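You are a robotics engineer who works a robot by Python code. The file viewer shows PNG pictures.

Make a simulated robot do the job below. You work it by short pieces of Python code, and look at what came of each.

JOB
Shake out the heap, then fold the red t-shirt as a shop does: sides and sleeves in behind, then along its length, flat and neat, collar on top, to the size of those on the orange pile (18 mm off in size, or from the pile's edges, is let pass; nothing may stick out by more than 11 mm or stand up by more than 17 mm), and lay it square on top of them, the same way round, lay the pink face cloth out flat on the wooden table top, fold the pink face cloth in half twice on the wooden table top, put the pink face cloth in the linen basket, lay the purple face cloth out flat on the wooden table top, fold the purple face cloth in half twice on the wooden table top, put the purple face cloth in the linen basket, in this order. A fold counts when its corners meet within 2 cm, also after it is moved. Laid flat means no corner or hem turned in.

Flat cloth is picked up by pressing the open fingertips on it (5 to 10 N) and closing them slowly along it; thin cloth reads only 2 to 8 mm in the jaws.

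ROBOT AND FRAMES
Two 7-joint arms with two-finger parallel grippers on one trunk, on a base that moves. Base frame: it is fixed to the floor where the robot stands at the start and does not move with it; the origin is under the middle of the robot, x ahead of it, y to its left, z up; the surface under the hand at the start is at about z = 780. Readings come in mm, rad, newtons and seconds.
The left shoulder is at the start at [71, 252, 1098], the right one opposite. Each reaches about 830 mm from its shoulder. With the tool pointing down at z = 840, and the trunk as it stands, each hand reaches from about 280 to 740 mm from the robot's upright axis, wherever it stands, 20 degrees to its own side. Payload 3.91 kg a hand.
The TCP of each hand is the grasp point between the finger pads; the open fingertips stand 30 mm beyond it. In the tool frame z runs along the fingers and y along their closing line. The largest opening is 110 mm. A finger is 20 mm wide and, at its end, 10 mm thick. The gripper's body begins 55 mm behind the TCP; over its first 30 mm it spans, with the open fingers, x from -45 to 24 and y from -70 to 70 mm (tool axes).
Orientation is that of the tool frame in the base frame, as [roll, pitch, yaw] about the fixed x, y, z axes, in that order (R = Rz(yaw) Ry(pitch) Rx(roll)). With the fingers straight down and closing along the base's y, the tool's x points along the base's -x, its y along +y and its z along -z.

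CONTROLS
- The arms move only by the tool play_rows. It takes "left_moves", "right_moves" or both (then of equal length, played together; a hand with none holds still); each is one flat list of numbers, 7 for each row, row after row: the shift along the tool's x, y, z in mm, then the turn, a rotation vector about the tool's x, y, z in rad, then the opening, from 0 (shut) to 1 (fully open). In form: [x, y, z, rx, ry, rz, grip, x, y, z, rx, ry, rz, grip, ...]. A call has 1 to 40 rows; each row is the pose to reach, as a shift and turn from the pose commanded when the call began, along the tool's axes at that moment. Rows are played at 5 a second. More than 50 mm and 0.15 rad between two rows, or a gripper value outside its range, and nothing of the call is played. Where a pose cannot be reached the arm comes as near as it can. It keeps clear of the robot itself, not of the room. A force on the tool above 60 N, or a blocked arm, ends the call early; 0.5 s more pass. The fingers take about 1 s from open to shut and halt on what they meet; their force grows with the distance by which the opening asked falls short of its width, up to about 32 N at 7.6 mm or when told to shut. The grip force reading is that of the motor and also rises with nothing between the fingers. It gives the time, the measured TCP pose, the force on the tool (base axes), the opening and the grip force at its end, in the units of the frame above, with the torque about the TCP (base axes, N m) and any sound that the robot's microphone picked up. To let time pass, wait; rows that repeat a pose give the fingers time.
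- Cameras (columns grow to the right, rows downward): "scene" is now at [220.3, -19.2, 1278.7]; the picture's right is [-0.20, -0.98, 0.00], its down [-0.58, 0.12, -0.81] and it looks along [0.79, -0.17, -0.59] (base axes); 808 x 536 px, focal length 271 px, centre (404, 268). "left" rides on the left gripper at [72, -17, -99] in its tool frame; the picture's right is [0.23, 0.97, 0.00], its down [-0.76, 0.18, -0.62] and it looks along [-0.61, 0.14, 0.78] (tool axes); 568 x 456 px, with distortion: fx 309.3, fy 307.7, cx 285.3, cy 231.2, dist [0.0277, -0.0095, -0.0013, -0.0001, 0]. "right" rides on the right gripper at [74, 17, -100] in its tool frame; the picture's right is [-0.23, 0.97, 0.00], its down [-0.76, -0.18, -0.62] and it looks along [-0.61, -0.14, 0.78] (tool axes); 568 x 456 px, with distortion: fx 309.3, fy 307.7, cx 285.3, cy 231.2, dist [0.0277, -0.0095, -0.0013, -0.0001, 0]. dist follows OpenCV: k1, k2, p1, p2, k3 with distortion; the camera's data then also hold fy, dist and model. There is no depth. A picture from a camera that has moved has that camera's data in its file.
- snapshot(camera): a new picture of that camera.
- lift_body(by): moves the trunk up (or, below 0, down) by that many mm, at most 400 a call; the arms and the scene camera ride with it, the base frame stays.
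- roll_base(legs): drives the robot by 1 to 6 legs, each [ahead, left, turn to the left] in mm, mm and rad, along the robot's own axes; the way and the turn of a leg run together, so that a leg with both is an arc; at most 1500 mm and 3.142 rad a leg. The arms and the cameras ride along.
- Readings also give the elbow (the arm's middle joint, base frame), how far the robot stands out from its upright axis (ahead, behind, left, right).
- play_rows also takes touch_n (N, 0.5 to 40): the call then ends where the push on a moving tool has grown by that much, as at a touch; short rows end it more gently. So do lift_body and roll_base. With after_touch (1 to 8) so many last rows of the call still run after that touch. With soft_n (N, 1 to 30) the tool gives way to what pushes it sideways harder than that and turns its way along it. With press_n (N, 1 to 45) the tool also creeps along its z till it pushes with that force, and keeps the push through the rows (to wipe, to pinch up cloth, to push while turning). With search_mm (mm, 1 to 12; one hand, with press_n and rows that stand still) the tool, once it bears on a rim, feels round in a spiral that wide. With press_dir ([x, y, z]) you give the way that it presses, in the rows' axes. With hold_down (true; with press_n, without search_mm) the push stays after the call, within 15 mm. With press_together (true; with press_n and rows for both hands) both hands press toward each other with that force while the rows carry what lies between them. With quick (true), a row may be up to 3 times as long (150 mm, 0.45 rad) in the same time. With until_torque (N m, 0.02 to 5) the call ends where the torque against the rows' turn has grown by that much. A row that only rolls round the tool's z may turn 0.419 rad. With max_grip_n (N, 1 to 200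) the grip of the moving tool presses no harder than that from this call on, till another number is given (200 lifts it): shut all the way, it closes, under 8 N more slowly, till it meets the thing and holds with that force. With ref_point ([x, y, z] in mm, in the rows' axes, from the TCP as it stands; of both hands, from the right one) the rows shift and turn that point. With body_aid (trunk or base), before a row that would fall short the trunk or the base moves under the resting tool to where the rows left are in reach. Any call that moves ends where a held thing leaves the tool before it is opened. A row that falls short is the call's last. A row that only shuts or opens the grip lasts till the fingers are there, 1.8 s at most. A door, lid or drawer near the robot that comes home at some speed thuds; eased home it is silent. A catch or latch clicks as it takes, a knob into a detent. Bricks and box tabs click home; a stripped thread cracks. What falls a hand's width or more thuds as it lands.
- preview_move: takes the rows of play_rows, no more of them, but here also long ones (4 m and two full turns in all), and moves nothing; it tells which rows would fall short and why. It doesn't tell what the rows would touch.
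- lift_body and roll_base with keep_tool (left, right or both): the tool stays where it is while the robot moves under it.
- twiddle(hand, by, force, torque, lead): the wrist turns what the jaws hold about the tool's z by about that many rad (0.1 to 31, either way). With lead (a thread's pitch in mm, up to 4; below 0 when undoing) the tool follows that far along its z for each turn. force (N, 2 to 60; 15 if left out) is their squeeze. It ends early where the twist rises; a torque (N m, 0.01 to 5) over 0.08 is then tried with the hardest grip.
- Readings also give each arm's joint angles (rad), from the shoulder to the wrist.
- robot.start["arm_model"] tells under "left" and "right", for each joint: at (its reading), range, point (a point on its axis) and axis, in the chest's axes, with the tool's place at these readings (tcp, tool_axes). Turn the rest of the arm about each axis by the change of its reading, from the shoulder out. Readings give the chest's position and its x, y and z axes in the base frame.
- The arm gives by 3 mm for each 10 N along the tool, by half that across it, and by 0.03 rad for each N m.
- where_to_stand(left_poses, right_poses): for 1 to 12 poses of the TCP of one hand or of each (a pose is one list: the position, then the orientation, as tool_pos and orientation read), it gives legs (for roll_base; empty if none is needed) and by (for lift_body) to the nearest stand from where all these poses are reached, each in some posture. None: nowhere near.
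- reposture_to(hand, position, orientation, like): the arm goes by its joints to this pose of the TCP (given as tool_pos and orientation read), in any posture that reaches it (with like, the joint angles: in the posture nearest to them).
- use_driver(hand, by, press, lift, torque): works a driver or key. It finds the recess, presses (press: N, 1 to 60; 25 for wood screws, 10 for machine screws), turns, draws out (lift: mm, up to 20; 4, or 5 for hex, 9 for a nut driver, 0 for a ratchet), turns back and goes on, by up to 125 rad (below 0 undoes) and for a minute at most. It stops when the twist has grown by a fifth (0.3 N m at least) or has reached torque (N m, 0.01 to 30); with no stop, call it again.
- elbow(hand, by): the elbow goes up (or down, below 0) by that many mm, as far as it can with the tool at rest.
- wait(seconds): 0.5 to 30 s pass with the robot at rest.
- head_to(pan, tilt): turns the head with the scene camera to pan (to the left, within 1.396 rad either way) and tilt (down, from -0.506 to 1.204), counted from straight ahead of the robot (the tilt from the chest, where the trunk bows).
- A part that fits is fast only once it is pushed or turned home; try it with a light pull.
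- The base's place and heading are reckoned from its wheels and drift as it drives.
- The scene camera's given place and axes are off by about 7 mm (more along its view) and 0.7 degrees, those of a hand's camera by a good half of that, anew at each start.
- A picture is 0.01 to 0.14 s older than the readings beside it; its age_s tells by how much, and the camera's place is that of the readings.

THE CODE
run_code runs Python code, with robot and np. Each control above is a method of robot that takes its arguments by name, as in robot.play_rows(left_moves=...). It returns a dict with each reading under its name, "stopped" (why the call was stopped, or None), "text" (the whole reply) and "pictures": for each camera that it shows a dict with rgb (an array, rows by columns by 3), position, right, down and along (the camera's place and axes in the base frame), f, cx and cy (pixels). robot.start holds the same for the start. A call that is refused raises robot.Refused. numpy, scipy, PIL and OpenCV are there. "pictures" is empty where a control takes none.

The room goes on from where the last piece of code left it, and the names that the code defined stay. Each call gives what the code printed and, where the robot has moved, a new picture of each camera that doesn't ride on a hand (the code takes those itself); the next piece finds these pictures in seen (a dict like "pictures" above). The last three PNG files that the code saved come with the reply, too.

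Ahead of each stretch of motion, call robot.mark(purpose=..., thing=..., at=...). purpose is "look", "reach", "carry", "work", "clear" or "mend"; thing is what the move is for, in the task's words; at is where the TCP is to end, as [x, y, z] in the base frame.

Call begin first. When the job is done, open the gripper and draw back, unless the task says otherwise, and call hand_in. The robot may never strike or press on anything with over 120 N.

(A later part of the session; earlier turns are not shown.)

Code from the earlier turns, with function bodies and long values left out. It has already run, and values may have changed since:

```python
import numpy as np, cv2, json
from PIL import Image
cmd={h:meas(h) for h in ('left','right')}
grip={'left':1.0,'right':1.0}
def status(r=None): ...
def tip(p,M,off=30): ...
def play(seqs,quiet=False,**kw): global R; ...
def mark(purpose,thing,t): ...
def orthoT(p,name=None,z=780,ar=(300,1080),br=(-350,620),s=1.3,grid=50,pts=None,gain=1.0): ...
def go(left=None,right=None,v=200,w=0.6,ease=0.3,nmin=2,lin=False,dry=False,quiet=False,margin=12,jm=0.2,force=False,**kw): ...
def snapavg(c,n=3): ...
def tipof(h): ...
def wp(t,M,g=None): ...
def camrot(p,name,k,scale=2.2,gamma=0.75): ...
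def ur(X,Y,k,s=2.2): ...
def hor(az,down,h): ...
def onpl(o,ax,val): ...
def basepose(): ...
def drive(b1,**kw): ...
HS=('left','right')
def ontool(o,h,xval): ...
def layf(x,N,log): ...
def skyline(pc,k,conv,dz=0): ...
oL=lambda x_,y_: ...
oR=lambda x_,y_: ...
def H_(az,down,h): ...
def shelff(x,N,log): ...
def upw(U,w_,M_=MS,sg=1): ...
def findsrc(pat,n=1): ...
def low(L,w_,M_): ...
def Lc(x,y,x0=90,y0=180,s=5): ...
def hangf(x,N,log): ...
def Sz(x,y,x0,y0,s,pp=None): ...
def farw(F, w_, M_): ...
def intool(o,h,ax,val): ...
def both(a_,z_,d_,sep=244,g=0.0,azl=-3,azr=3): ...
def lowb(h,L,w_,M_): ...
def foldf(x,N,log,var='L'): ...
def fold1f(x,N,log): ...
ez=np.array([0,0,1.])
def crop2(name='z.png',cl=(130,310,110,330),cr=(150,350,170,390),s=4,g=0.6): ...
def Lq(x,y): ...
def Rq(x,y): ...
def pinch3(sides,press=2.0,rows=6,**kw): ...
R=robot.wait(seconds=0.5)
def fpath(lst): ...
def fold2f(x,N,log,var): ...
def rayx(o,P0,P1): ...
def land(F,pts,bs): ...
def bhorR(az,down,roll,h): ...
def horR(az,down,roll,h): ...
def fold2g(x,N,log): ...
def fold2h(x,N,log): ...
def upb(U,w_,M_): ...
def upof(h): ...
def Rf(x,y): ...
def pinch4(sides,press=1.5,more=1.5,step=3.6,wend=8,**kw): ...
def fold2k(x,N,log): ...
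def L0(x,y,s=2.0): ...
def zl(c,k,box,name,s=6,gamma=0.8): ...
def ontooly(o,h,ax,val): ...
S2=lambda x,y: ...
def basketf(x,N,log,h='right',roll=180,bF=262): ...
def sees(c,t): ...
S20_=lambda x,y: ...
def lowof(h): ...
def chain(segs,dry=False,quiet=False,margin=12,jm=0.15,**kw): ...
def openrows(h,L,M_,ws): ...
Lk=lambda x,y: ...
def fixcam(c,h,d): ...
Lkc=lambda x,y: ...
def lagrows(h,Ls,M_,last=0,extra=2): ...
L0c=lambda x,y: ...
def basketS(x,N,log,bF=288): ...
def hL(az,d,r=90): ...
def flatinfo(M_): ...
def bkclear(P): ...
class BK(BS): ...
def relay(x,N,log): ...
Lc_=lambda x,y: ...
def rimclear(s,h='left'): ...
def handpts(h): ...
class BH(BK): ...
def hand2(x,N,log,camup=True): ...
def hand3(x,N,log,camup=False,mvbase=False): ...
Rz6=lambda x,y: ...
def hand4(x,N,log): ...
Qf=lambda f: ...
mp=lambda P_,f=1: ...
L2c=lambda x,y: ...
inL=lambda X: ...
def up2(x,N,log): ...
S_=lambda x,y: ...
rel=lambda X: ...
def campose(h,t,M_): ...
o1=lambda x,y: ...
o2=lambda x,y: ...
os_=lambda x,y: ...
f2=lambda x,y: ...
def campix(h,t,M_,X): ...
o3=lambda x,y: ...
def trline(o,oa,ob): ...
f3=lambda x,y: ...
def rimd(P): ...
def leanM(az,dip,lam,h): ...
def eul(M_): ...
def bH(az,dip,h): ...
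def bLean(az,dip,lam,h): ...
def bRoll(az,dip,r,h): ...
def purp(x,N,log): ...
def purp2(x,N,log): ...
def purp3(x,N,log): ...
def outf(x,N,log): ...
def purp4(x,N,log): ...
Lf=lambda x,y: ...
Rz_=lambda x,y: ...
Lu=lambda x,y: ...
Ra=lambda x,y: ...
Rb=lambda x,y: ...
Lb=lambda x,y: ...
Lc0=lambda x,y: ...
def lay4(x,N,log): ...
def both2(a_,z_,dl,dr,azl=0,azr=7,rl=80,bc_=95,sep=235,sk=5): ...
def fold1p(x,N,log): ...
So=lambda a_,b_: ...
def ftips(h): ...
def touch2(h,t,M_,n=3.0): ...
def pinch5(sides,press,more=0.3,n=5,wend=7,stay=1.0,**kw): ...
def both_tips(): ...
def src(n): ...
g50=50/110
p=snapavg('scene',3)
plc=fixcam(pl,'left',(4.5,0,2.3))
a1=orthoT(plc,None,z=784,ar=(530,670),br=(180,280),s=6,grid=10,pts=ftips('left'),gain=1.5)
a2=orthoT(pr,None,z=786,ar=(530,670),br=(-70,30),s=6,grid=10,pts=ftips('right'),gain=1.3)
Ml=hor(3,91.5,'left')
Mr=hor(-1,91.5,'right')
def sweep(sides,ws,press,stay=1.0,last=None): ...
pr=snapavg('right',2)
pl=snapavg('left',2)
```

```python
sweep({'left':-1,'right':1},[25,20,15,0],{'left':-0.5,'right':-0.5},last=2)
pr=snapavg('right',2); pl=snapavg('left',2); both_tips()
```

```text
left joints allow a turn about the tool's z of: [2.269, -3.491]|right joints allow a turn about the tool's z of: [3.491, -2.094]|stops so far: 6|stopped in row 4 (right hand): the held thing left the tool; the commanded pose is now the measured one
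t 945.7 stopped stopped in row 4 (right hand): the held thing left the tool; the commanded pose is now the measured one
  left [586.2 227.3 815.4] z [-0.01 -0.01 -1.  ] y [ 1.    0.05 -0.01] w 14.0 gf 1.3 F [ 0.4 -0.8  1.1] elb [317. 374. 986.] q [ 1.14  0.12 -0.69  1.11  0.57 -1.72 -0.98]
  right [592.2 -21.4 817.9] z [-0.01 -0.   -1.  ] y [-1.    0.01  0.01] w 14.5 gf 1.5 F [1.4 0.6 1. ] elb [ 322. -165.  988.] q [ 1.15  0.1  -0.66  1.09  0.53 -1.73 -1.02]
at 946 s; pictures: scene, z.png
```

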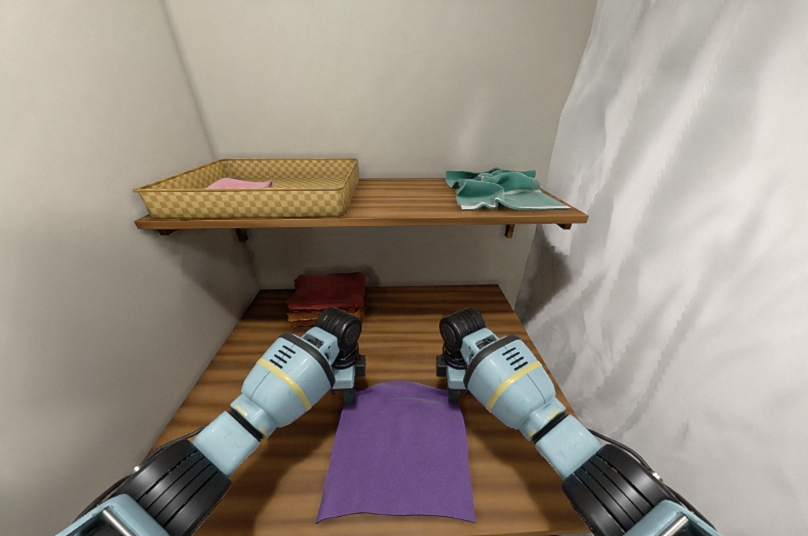

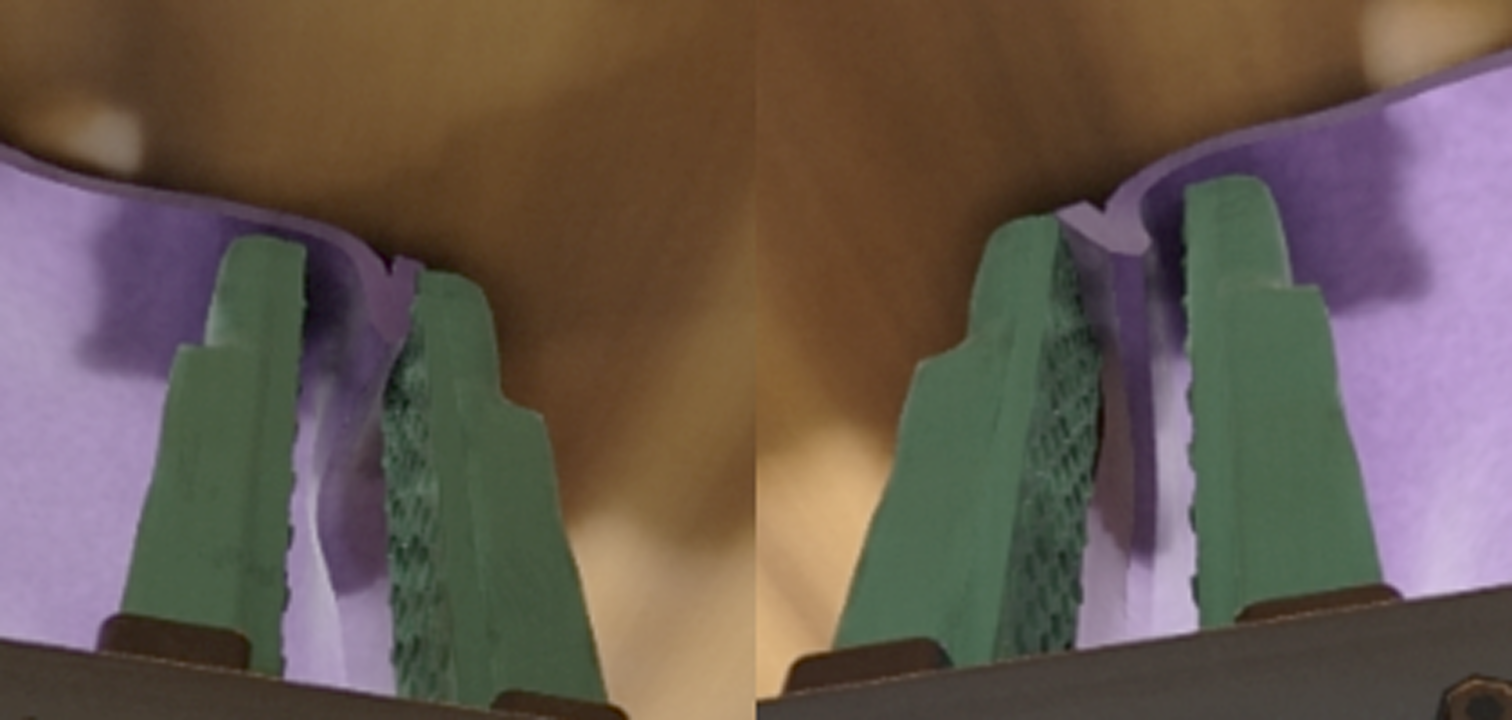

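```python
play({h:[(cmd[h][0]-ez*0.5,cmd[h][1],0.0)]*2 for h in HS})
p=snapavg('scene',3); pr=snapavg('right',2); pl=snapavg('left',2); plc=fixcam(pl,'left',(4.5,0,2.3)); both_tips()
orthoT(p,'o2.png',z=783,ar=(280,760),br=(-150,350),s=2.4,grid=50,gain=1.3); print(tipof('left'),tipof('right'))
```

```text
left joints allow a turn about the tool's z of: [2.269, -3.491]|right joints allow a turn about the tool's z of: [3.491, -2.094]|stops so far: 6
t 951.0 stopped None
  left [586.3 227.3 814.9] z [-0.01 -0.01 -1.  ] y [ 1.    0.05 -0.01] w 6.5 gf 7.3 F [ 0.3 -0.6  3.2] elb [317. 373. 987.] q [ 1.14  0.12 -0.69  1.1   0.57 -1.72 -0.98]
  right [592.6 -21.2 818.2] z [-0.01  0.   -1.  ] y [-1.    0.01  0.01] w 8.0 gf 16.3 F [1.3 0.9 4.3] elb [ 322. -163.  988.] q [ 1.15  0.1  -0.66  1.08  0.53 -1.72 -1.03]
[585.38 227.24 784.91] [591.44 -21.4  787.41]
at 951 s; pictures: scene, z.png, o2.png
```

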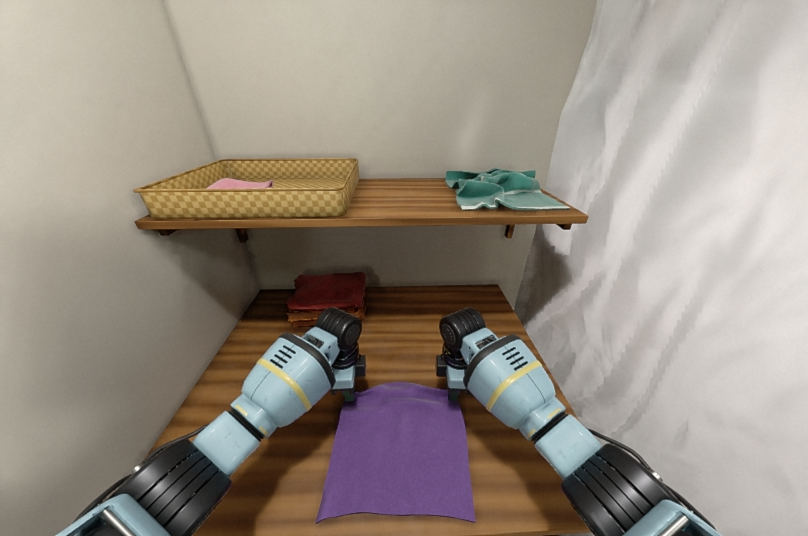

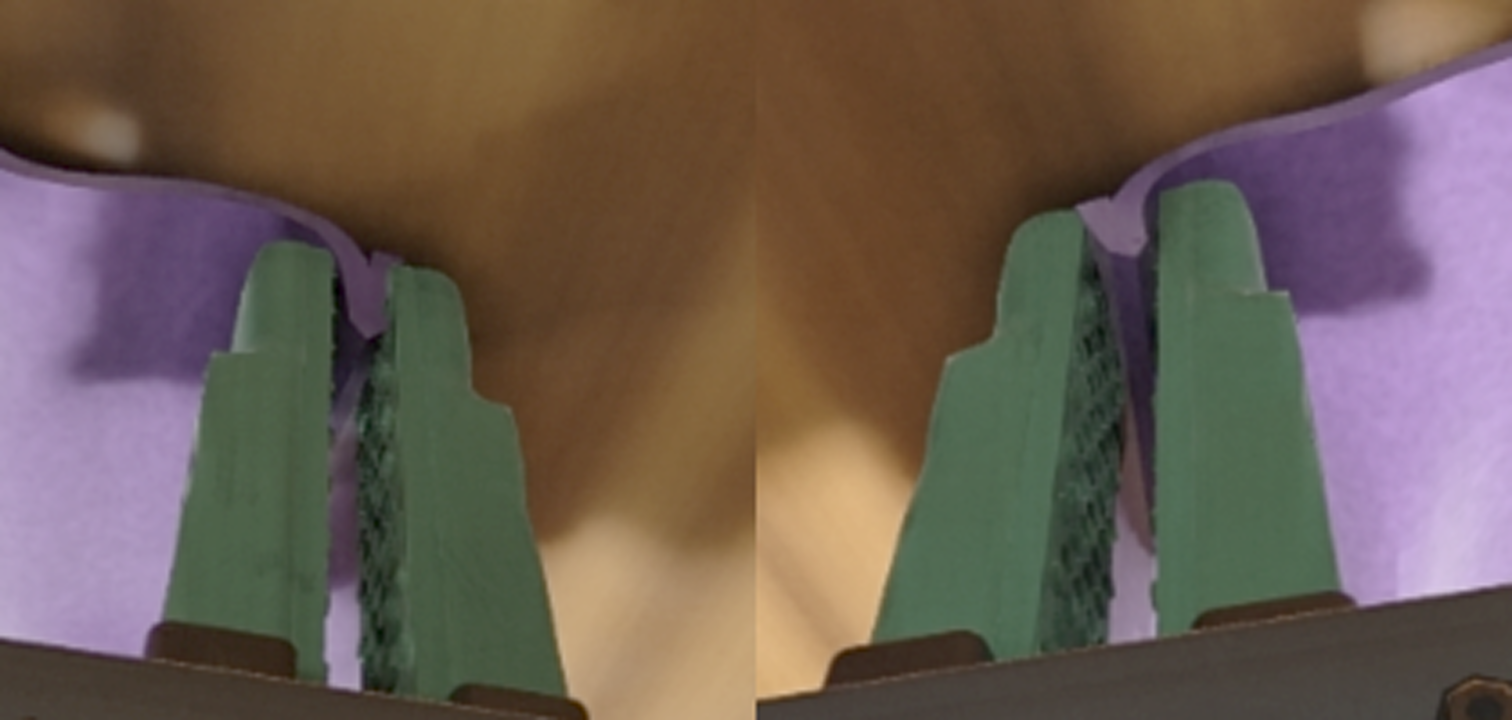

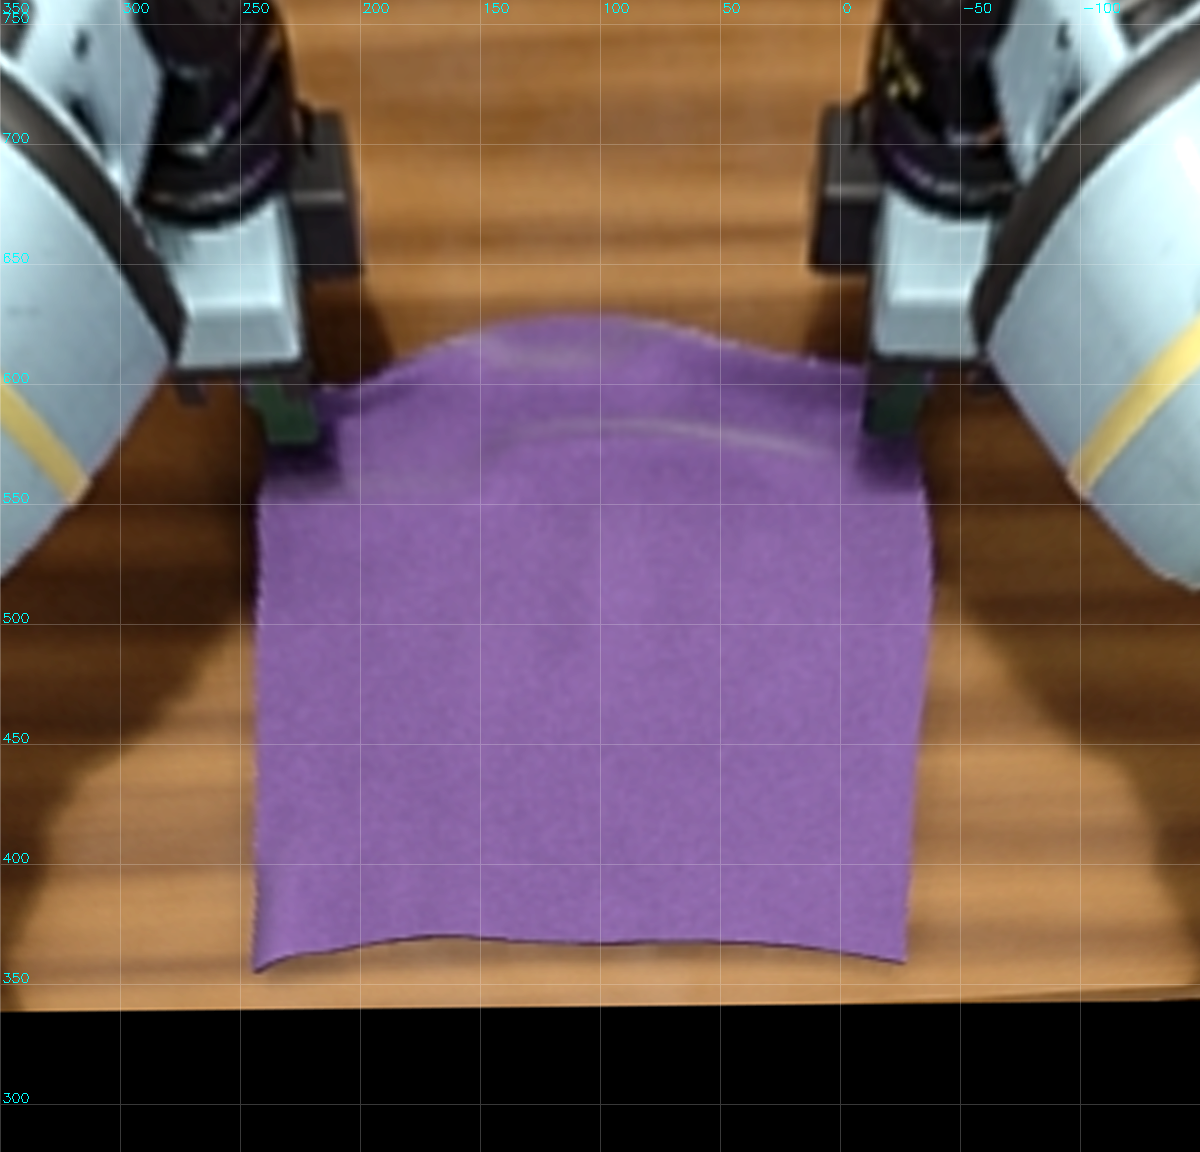

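```python
r1=robot.snapshot(camera='left'); print({k:r1[k] for k in r1 if 'grip' in k or 'grasp' in k or k=='time_s'}); print(R['text'][-400:])
pr=snapavg('right',2); pl=snapavg('left',2); both_tips()
```

```text
{}
 the tool's z of: [2.269, -3.491]
right joints allow a turn about the tool's z of: [3.491, -2.094]
trunk travel left (down, up): [-458.0, 57.0]
robot x, y, heading: [54.8, 87.2, -0.328]
stands out: [630.0, 280.0, 350.0, 340.0]
chest position: [73.5, 80.6, 1207.7]
chest axes: [[0.8938, -0.3018, -0.3316], [0.3199, 0.9475, 0.0], [0.3142, -0.106, 0.9434]]
head pan, tilt: [0.002, 0.548]
stops so far: 6
at 951 s; pictures: z.png
```

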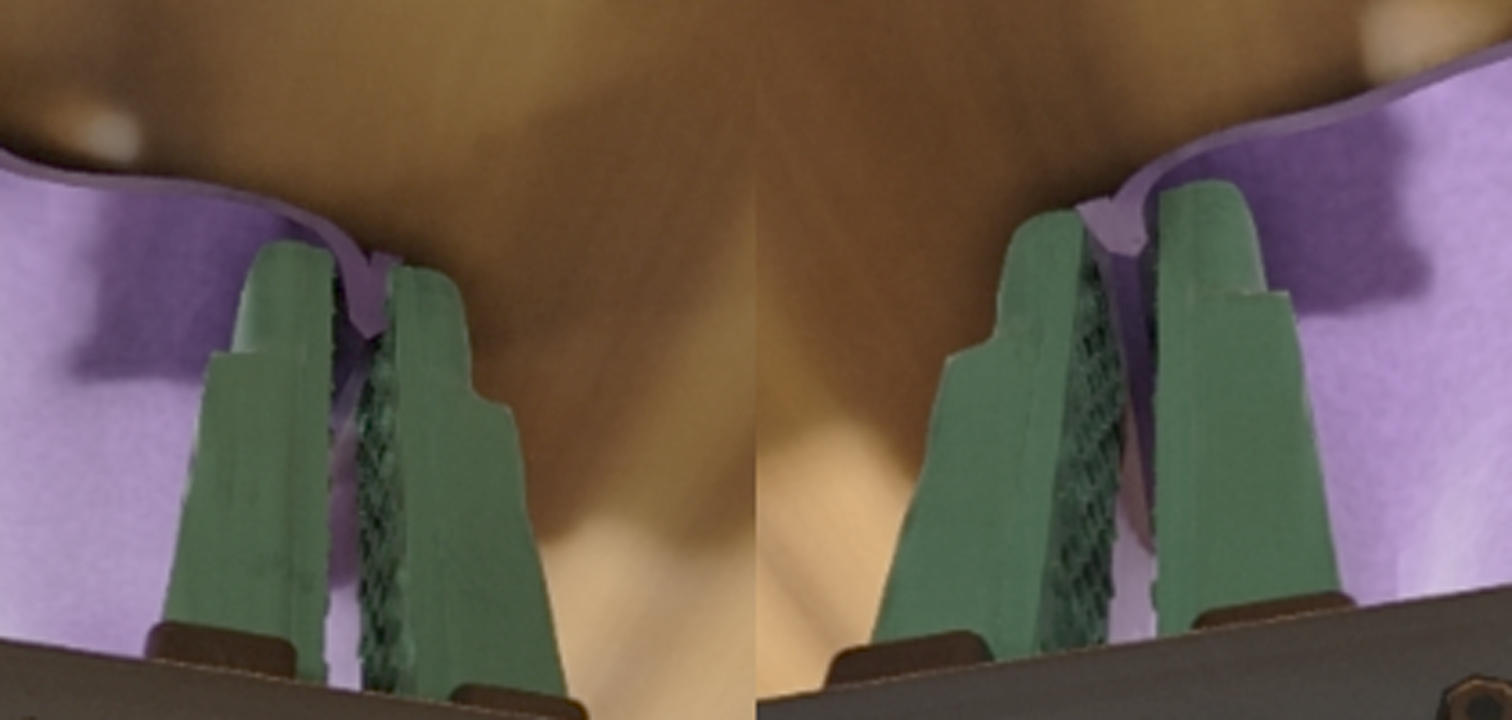

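```python
wl=[wp((588,228,800),hor(2,88,'left'),0),wp((596,230,830),hor(0,75,'left'),0),wp((603,231.5,853),hor(-1,60,'left'),0)]
wr=[wp((594,-20.5,802),hor(0,88,'right'),0),wp((603,-18.5,832),hor(1,75,'right'),0),wp((611,-17,855),hor(3,60,'right'),0)]
mark('work','purple face cloth',wl[-1][0])
go(left=wl,right=wr,v=70,w=0.45,quiet=True,jm=0.1); status()
p=snapavg('scene',3); pr=snapavg('right',2); pl=snapavg('left',2); plc=fixcam(pl,'left',(4.5,0,2.3))
camrot(pl,'l.png',1,2.2,0.75); camrot(pr,'r.png',-1,2.2,0.9); orthoT(p,'o2.png',z=783,ar=(280,760),br=(-150,350),s=2.4,grid=50,gain=1.3)
```

```text
left joints allow a turn about the tool's z of: [3.316, -2.269]|right joints allow a turn about the tool's z of: [2.094, -3.142]|stops so far: 6
t 953.3 stopped None
  left [587.6 232.3 878. ] z [ 0.51 -0.01 -0.86] y [ 0.86 -0.01  0.51] w 5.8 gf 4.7 F [ 0.1 -1.1  0.2] elb [272. 434. 955.] q [ 0.98  0.31 -0.75  1.68  0.31 -1.54 -0.84]
  right [595.2 -17.8 880.1] z [ 0.51  0.03 -0.86] y [-0.86 -0.05 -0.51] w 4.5 gf 31.7 F [ 0.6  0.4 -0.8] elb [ 277. -220.  953.] q [ 0.98  0.27 -0.73  1.65  0.29 -1.53 -0.9 ]
at 953 s; pictures: scene, l.png, r.png, o2.png
```

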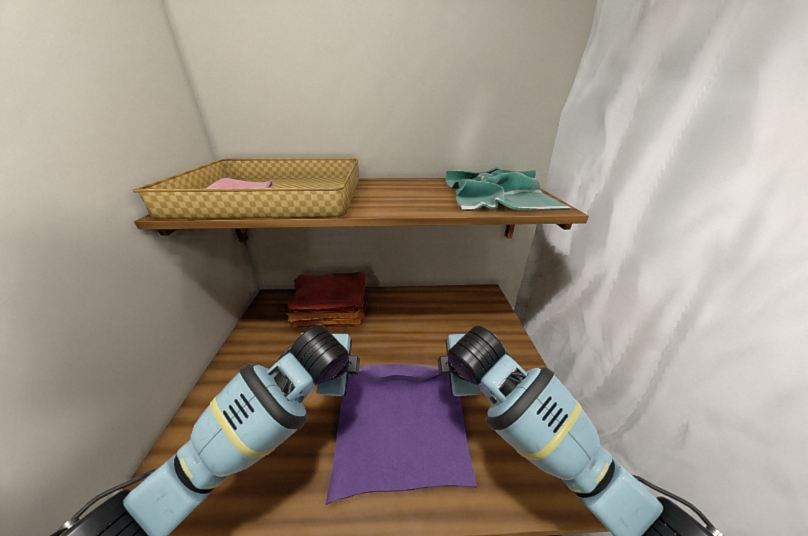

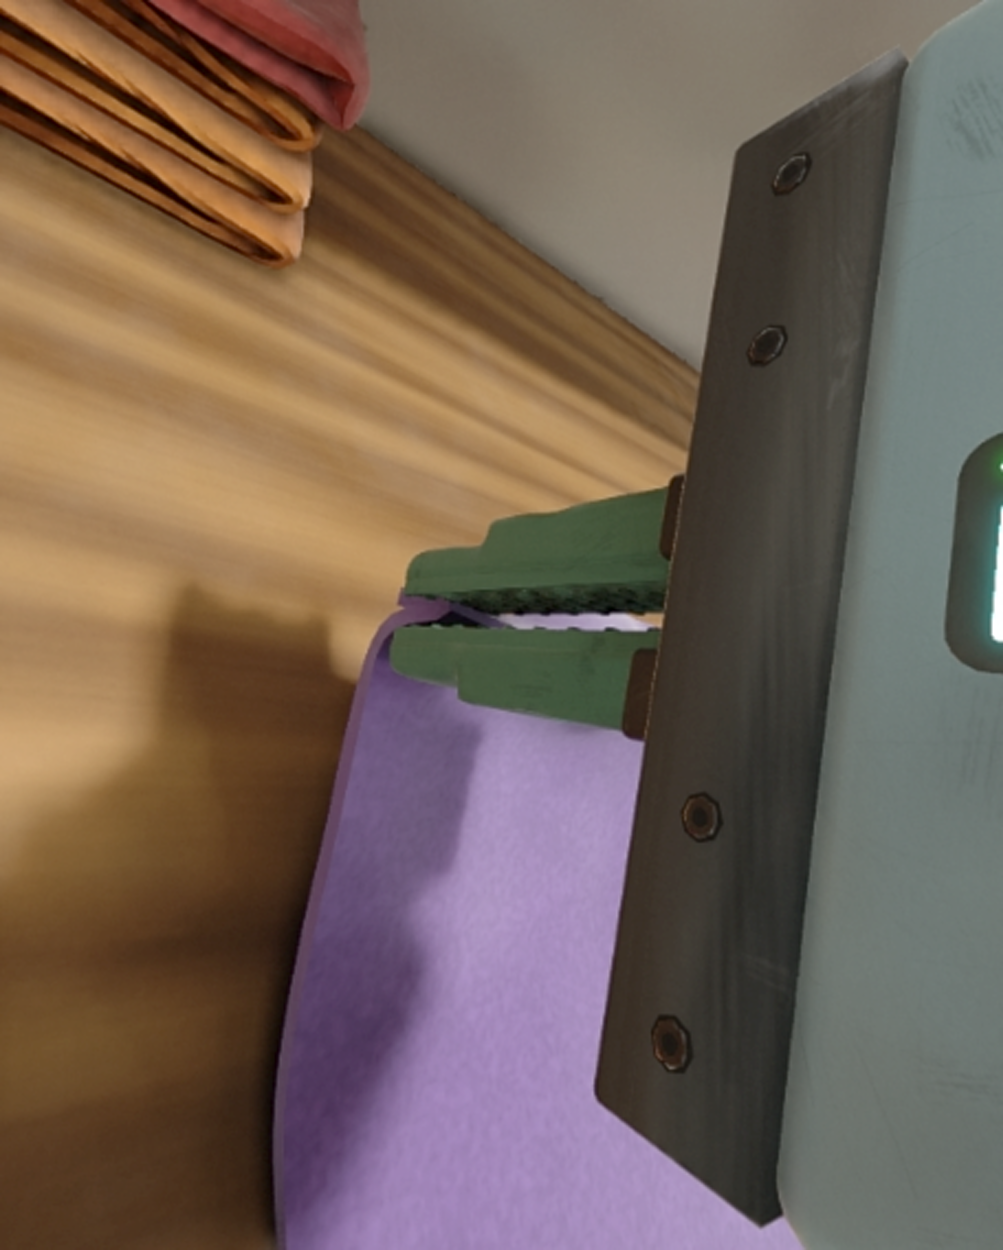

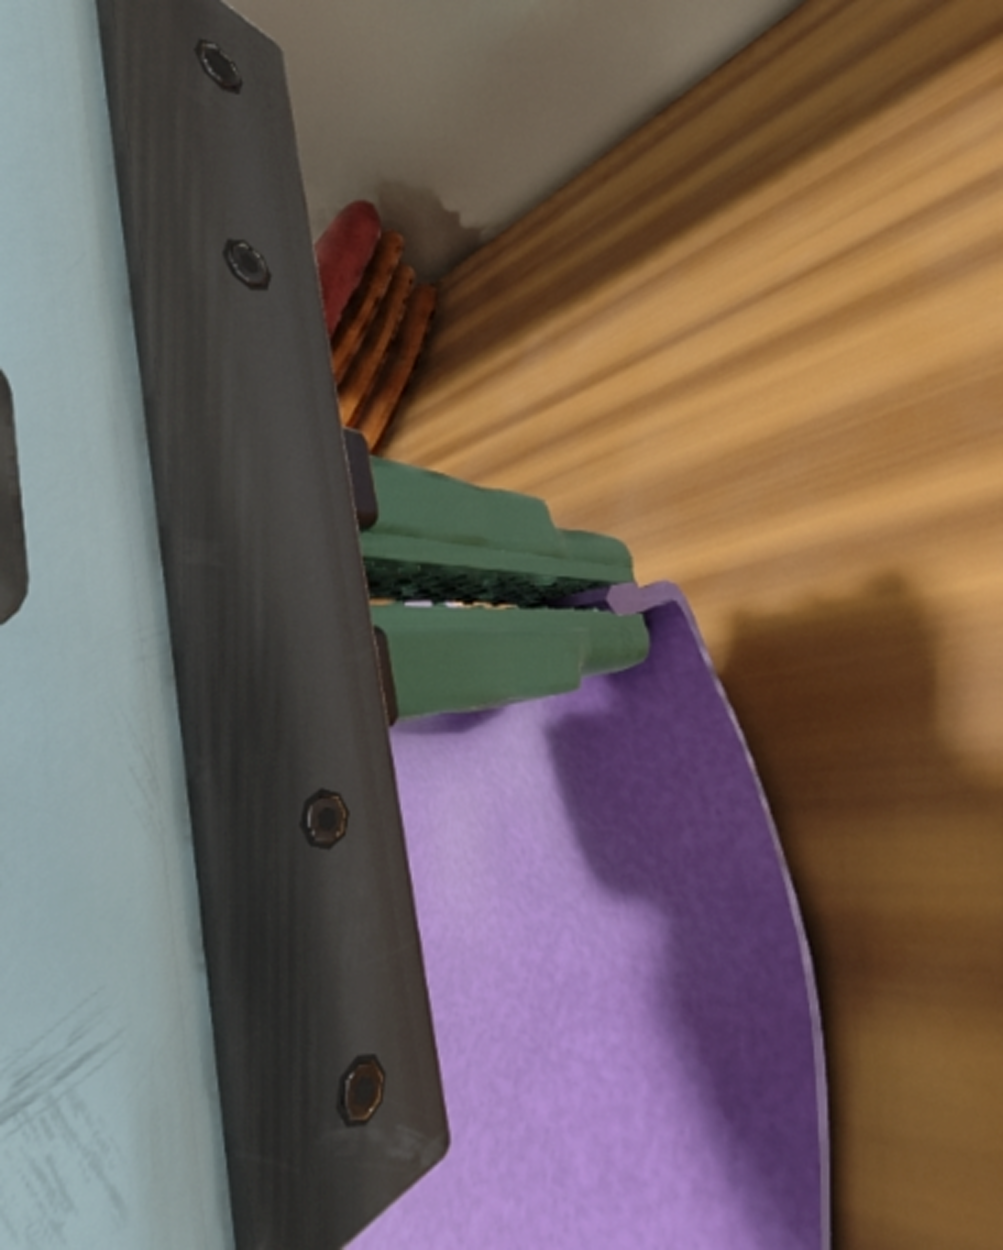

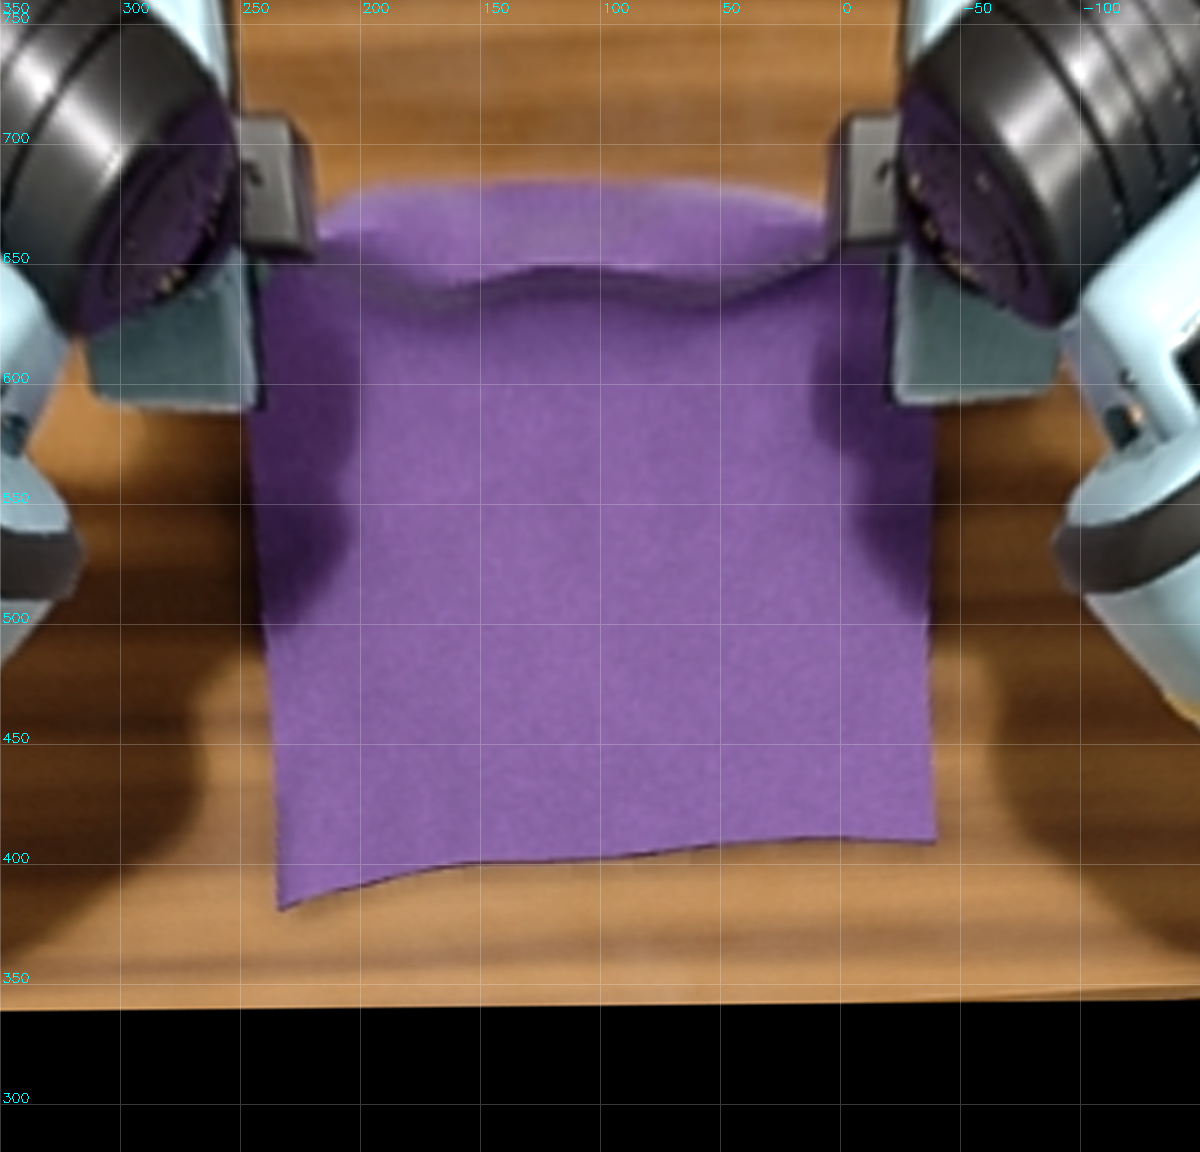

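```python
mark('work','purple face cloth',(500,231,878))
b0=basepose(); drive((b0[0]-70,b0[1],b0[2]),keep_tool='both')
if not R['stopped']:
    b0=basepose(); drive((b0[0]-82,b0[1],b0[2]))
print(tipof('left'),tipof('right'))
p=snapavg('scene',3); pr=snapavg('right',2); pl=snapavg('left',2); plc=fixcam(pl,'left',(4.5,0,2.3))
camrot(pl,'l.png',1,2.2,0.75); camrot(pr,'r.png',-1,2.2,0.9); orthoT(p,'o2.png',z=783,ar=(280,760),br=(-150,350),s=2.4,grid=50,gain=1.3)
```

```text
t 955.4 stopped None
  left [588.6 231.2 878. ] z [ 0.51 -0.01 -0.86] y [ 0.86 -0.01  0.51] w 5.8 gf 4.6 F [-0.1 -1.   0.1] elb [242. 404. 984.] q [ 1.13  0.22 -0.74  1.35  0.35 -1.4  -0.94]
  right [596.  -17.8 879.9] z [ 0.51  0.03 -0.86] y [-0.86 -0.05 -0.51] w 4.5 gf 31.7 F [ 0.4  0.4 -0.6] elb [ 247. -192.  985.] q [ 1.13  0.18 -0.71  1.32  0.33 -1.39 -1.  ]
base [-52.28 100.26] 0.008 [670.0, 280.0, 380.0, 370.0] chest [ -24.6    99.71 1207.7 ] [ 0.94  0.   -0.33] [-458.0, 57.0]
pose [-52.3 100.3   0.4]
t 957.1 stopped None
  left [507.3 232.  878.1] z [ 0.51 -0.01 -0.86] y [ 0.86 -0.01  0.51] w 5.8 gf 5.0 F [-0.1 -1.2  0. ] elb [160. 405. 984.] q [ 1.13  0.22 -0.74  1.35  0.35 -1.4  -0.94]
  right [514.5 -17.2 879.9] z [ 0.51  0.03 -0.86] y [-0.86 -0.05 -0.51] w 4.5 gf 31.9 F [ 0.6  0.3 -0.6] elb [ 165. -192.  985.] q [ 1.13  0.18 -0.71  1.32  0.33 -1.39 -1.  ]
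base [-131.99   99.33] 0.007 [670.0, 280.0, 380.0, 370.0] chest [-106.1    99.97 1207.6 ] [ 0.94  0.01 -0.33] [-458.0, 57.0]
pose [-132.    99.3    0.4]
[522.48 231.71 852.26] [529.84 -16.39 854.16]
at 957 s; pictures: scene, l.png, r.png, o2.png
```

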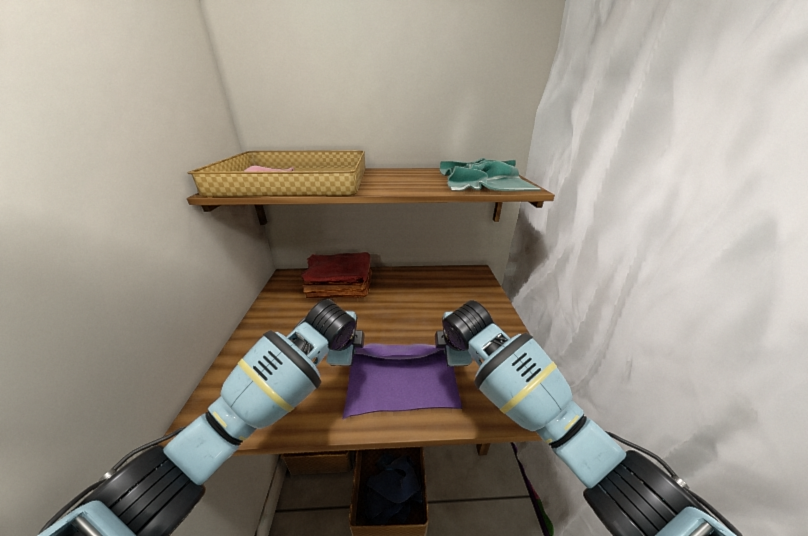

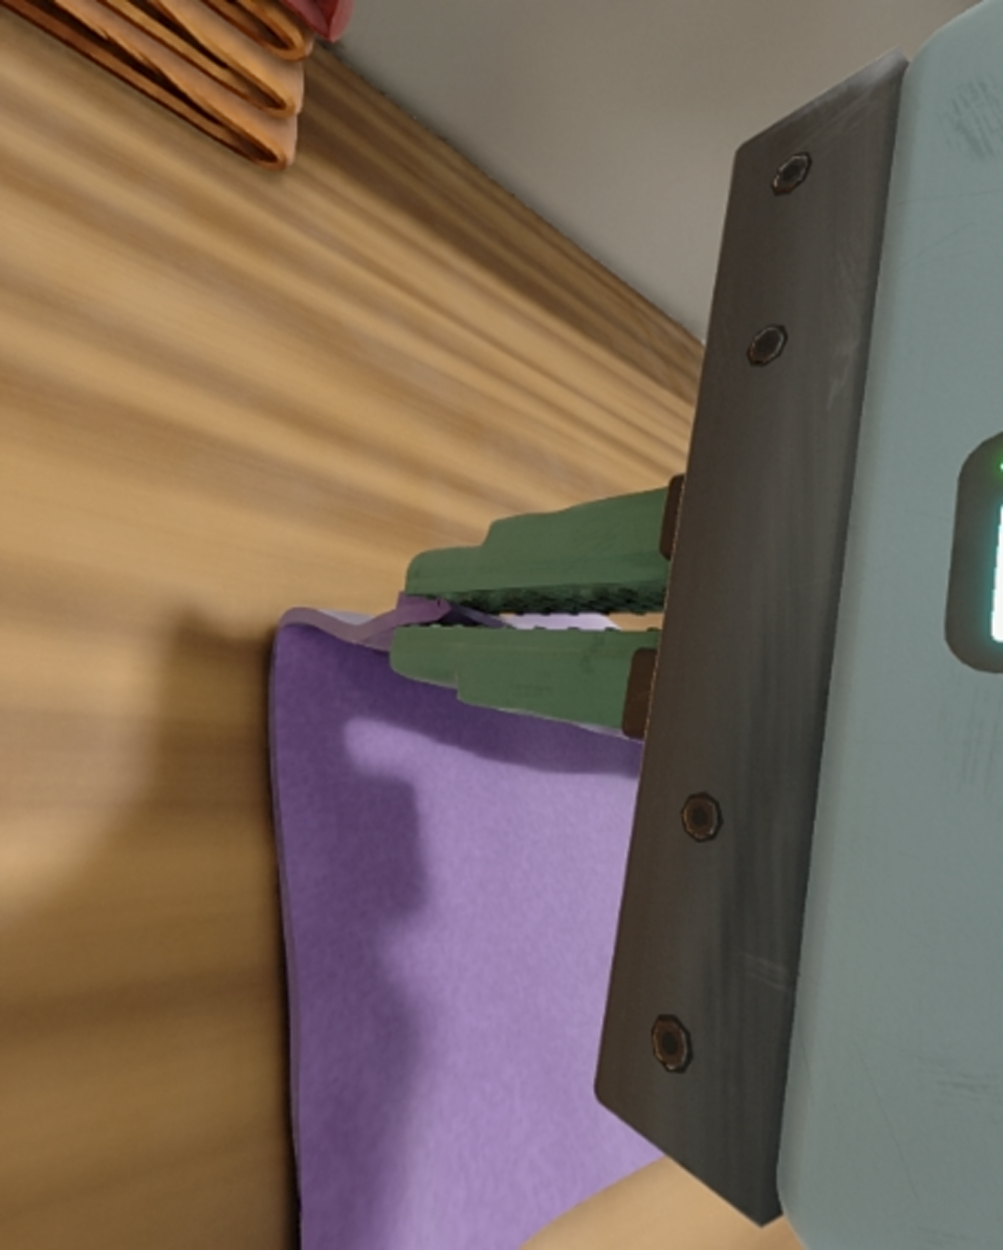

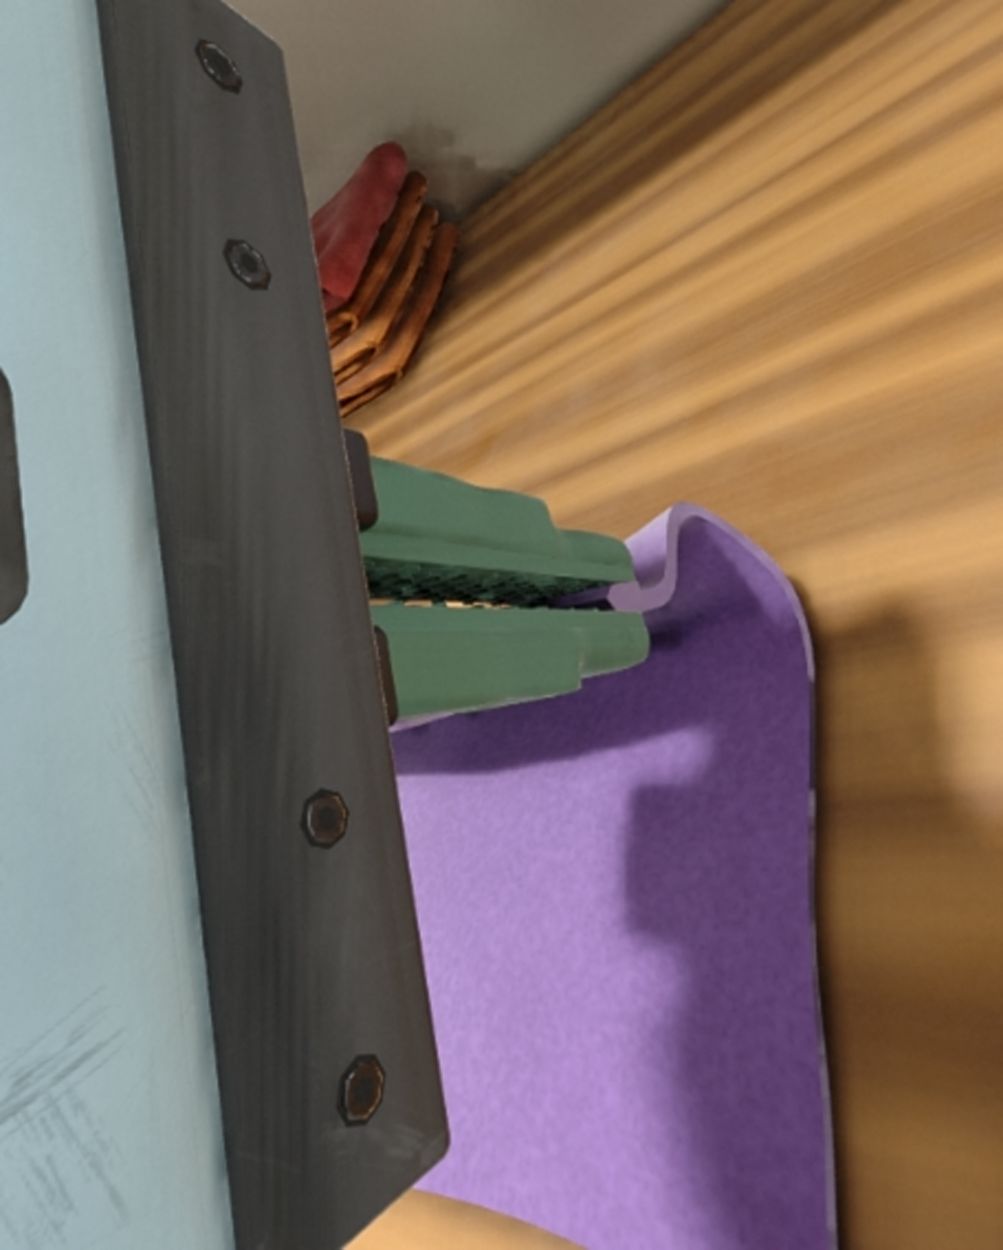

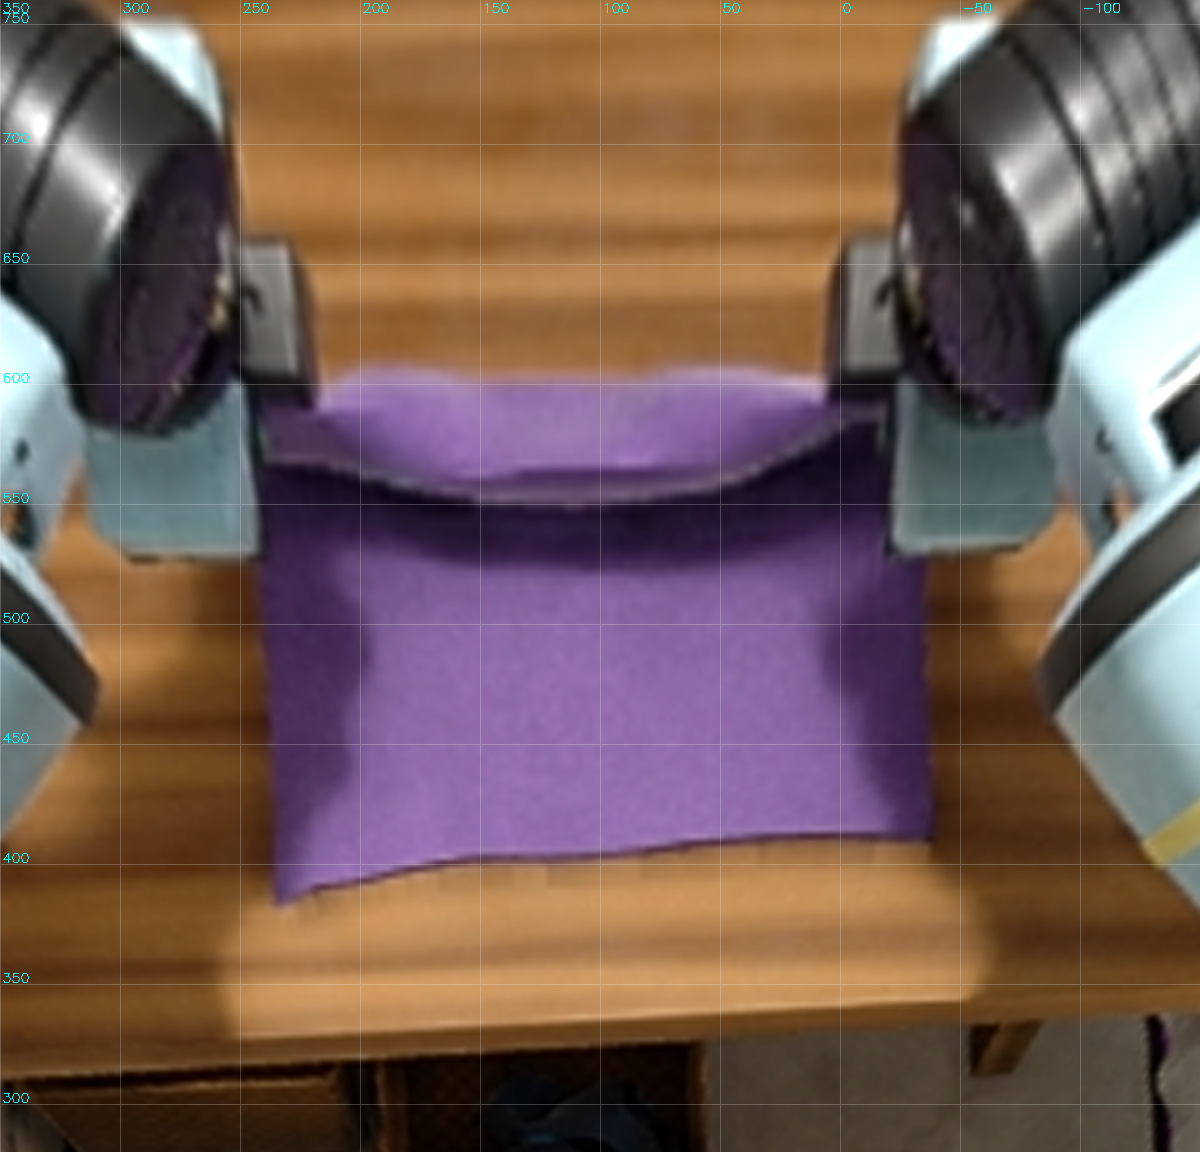

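```python
Rc_=lambda x,y:(pr,)+tuple(ur(x,y,-1))
print([onpl(Lc_(*q_),2,783).tolist() for q_ in [(298,1245),(283,900),(272,740),(274,660)]])
print([onpl(Lc_(*q_),1,b_)[[0,2]].tolist() for q_,b_ in [((274,660),240),((297,613),240),((355,636),242),((400,615),244),((443,610),245),((400,598),245)]])
print([onpl(Rc_(*q_),2,786).tolist() for q_ in [(830,1245),(815,950),(812,700),(800,610)]])
print([onpl(Rc_(*q_),1,b_)[[0,2]].tolist() for q_,b_ in [((800,610),-38),((740,535),-36),((682,510),-34),((668,560),-33),((655,600),-32),((612,597),-31),((635,585),-31)]])
print(ontool(Lc_(443,610),'left',14),ontool(Lc_(400,598),'left',14),ontool(Rc_(612,597),'right',14),ontool(Rc_(635,585),'right',14),ontool(Rc_(655,600),'right',14))
```

```text
[[410.7, 235.8, 783.0], [476.7, 239.4, 783.0], [519.1, 242.7, 783.0], [544.8, 242.3, 783.0]]
[[548.0, 777.6], [555.6, 794.0], [526.9, 830.0], [519.0, 852.8], [510.4, 868.9], [521.9, 854.9]]
[[432.3, -39.9, 786.0], [480.8, -38.6, 786.0], [540.6, -39.2, 786.0], [569.1, -36.5, 786.0]]
[[566.1, 790.4], [566.8, 825.8], [555.8, 850.9], [541.2, 852.7], [530.4, 854.3], [523.1, 867.4], [530.3, 860.5]]
[14.  -2.3  7.8] [14.   0.5 25.9] [14.  -0.3 15.2] [14.  -3.1 25.7] [14.  -0.3 33.3]
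at 957 s; pictures: none, as the robot has not moved
```

```python
wl=[wp((492,228,837),hor(1,52,'left'),0),wp((461,224,816),hor(3,45,'left'),0),wp((439,222,804),hor(4,41,'left'),0)]
wr=[wp((517,-20,839),hor(4,52,'right'),0),wp((490,-24,818),hor(4,45,'right'),0),wp((469,-25.5,806),hor(4,41,'right'),0)]
mark('work','purple face cloth',tip((420,221,798),hor(4,40,'left')))
go(left=wl,right=wr,v=70,w=0.45,quiet=True,jm=0.1); status()
def look3(z=786):
    global p,pr,pl,plc
    p=snapavg('scene',3); pr=snapavg('right',3); pl=snapavg('left',3); plc=fixcam(pl,'left',(4.5,0,2.3))
    camrot(pl,'l.png',1,2.2,0.75); camrot(pr,'r.png',-1,2.2,0.9); orthoT(p,'o2.png',z=z,ar=(280,640),br=(-150,350),s=2.4,grid=50,gain=1.3)
look3()
```

```text
left joints allow a turn about the tool's z of: [3.84, -1.745]|right joints allow a turn about the tool's z of: [1.745, -3.665]|stops so far: 6
t 960.2 stopped None
  left [416.7 219.6 823.8] z [ 0.75  0.05 -0.66] y [0.65 0.05 0.75] w 5.5 gf 4.4 F [ 0.3 -1.7  0.1] elb [ 65. 434. 916.] q [ 0.77  0.32 -0.86  1.72 -0.16 -1.25 -0.58]
  right [445.7 -27.3 826.1] z [ 0.75  0.06 -0.66] y [-0.65 -0.05 -0.75] w 4.5 gf 31.7 F [ 0.7  0.4 -0.8] elb [  72. -241.  921.] q [ 0.79  0.34 -0.77  1.66 -0.03 -1.1  -0.78]
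at 960 s; pictures: scene, l.png, r.png, o2.png
```

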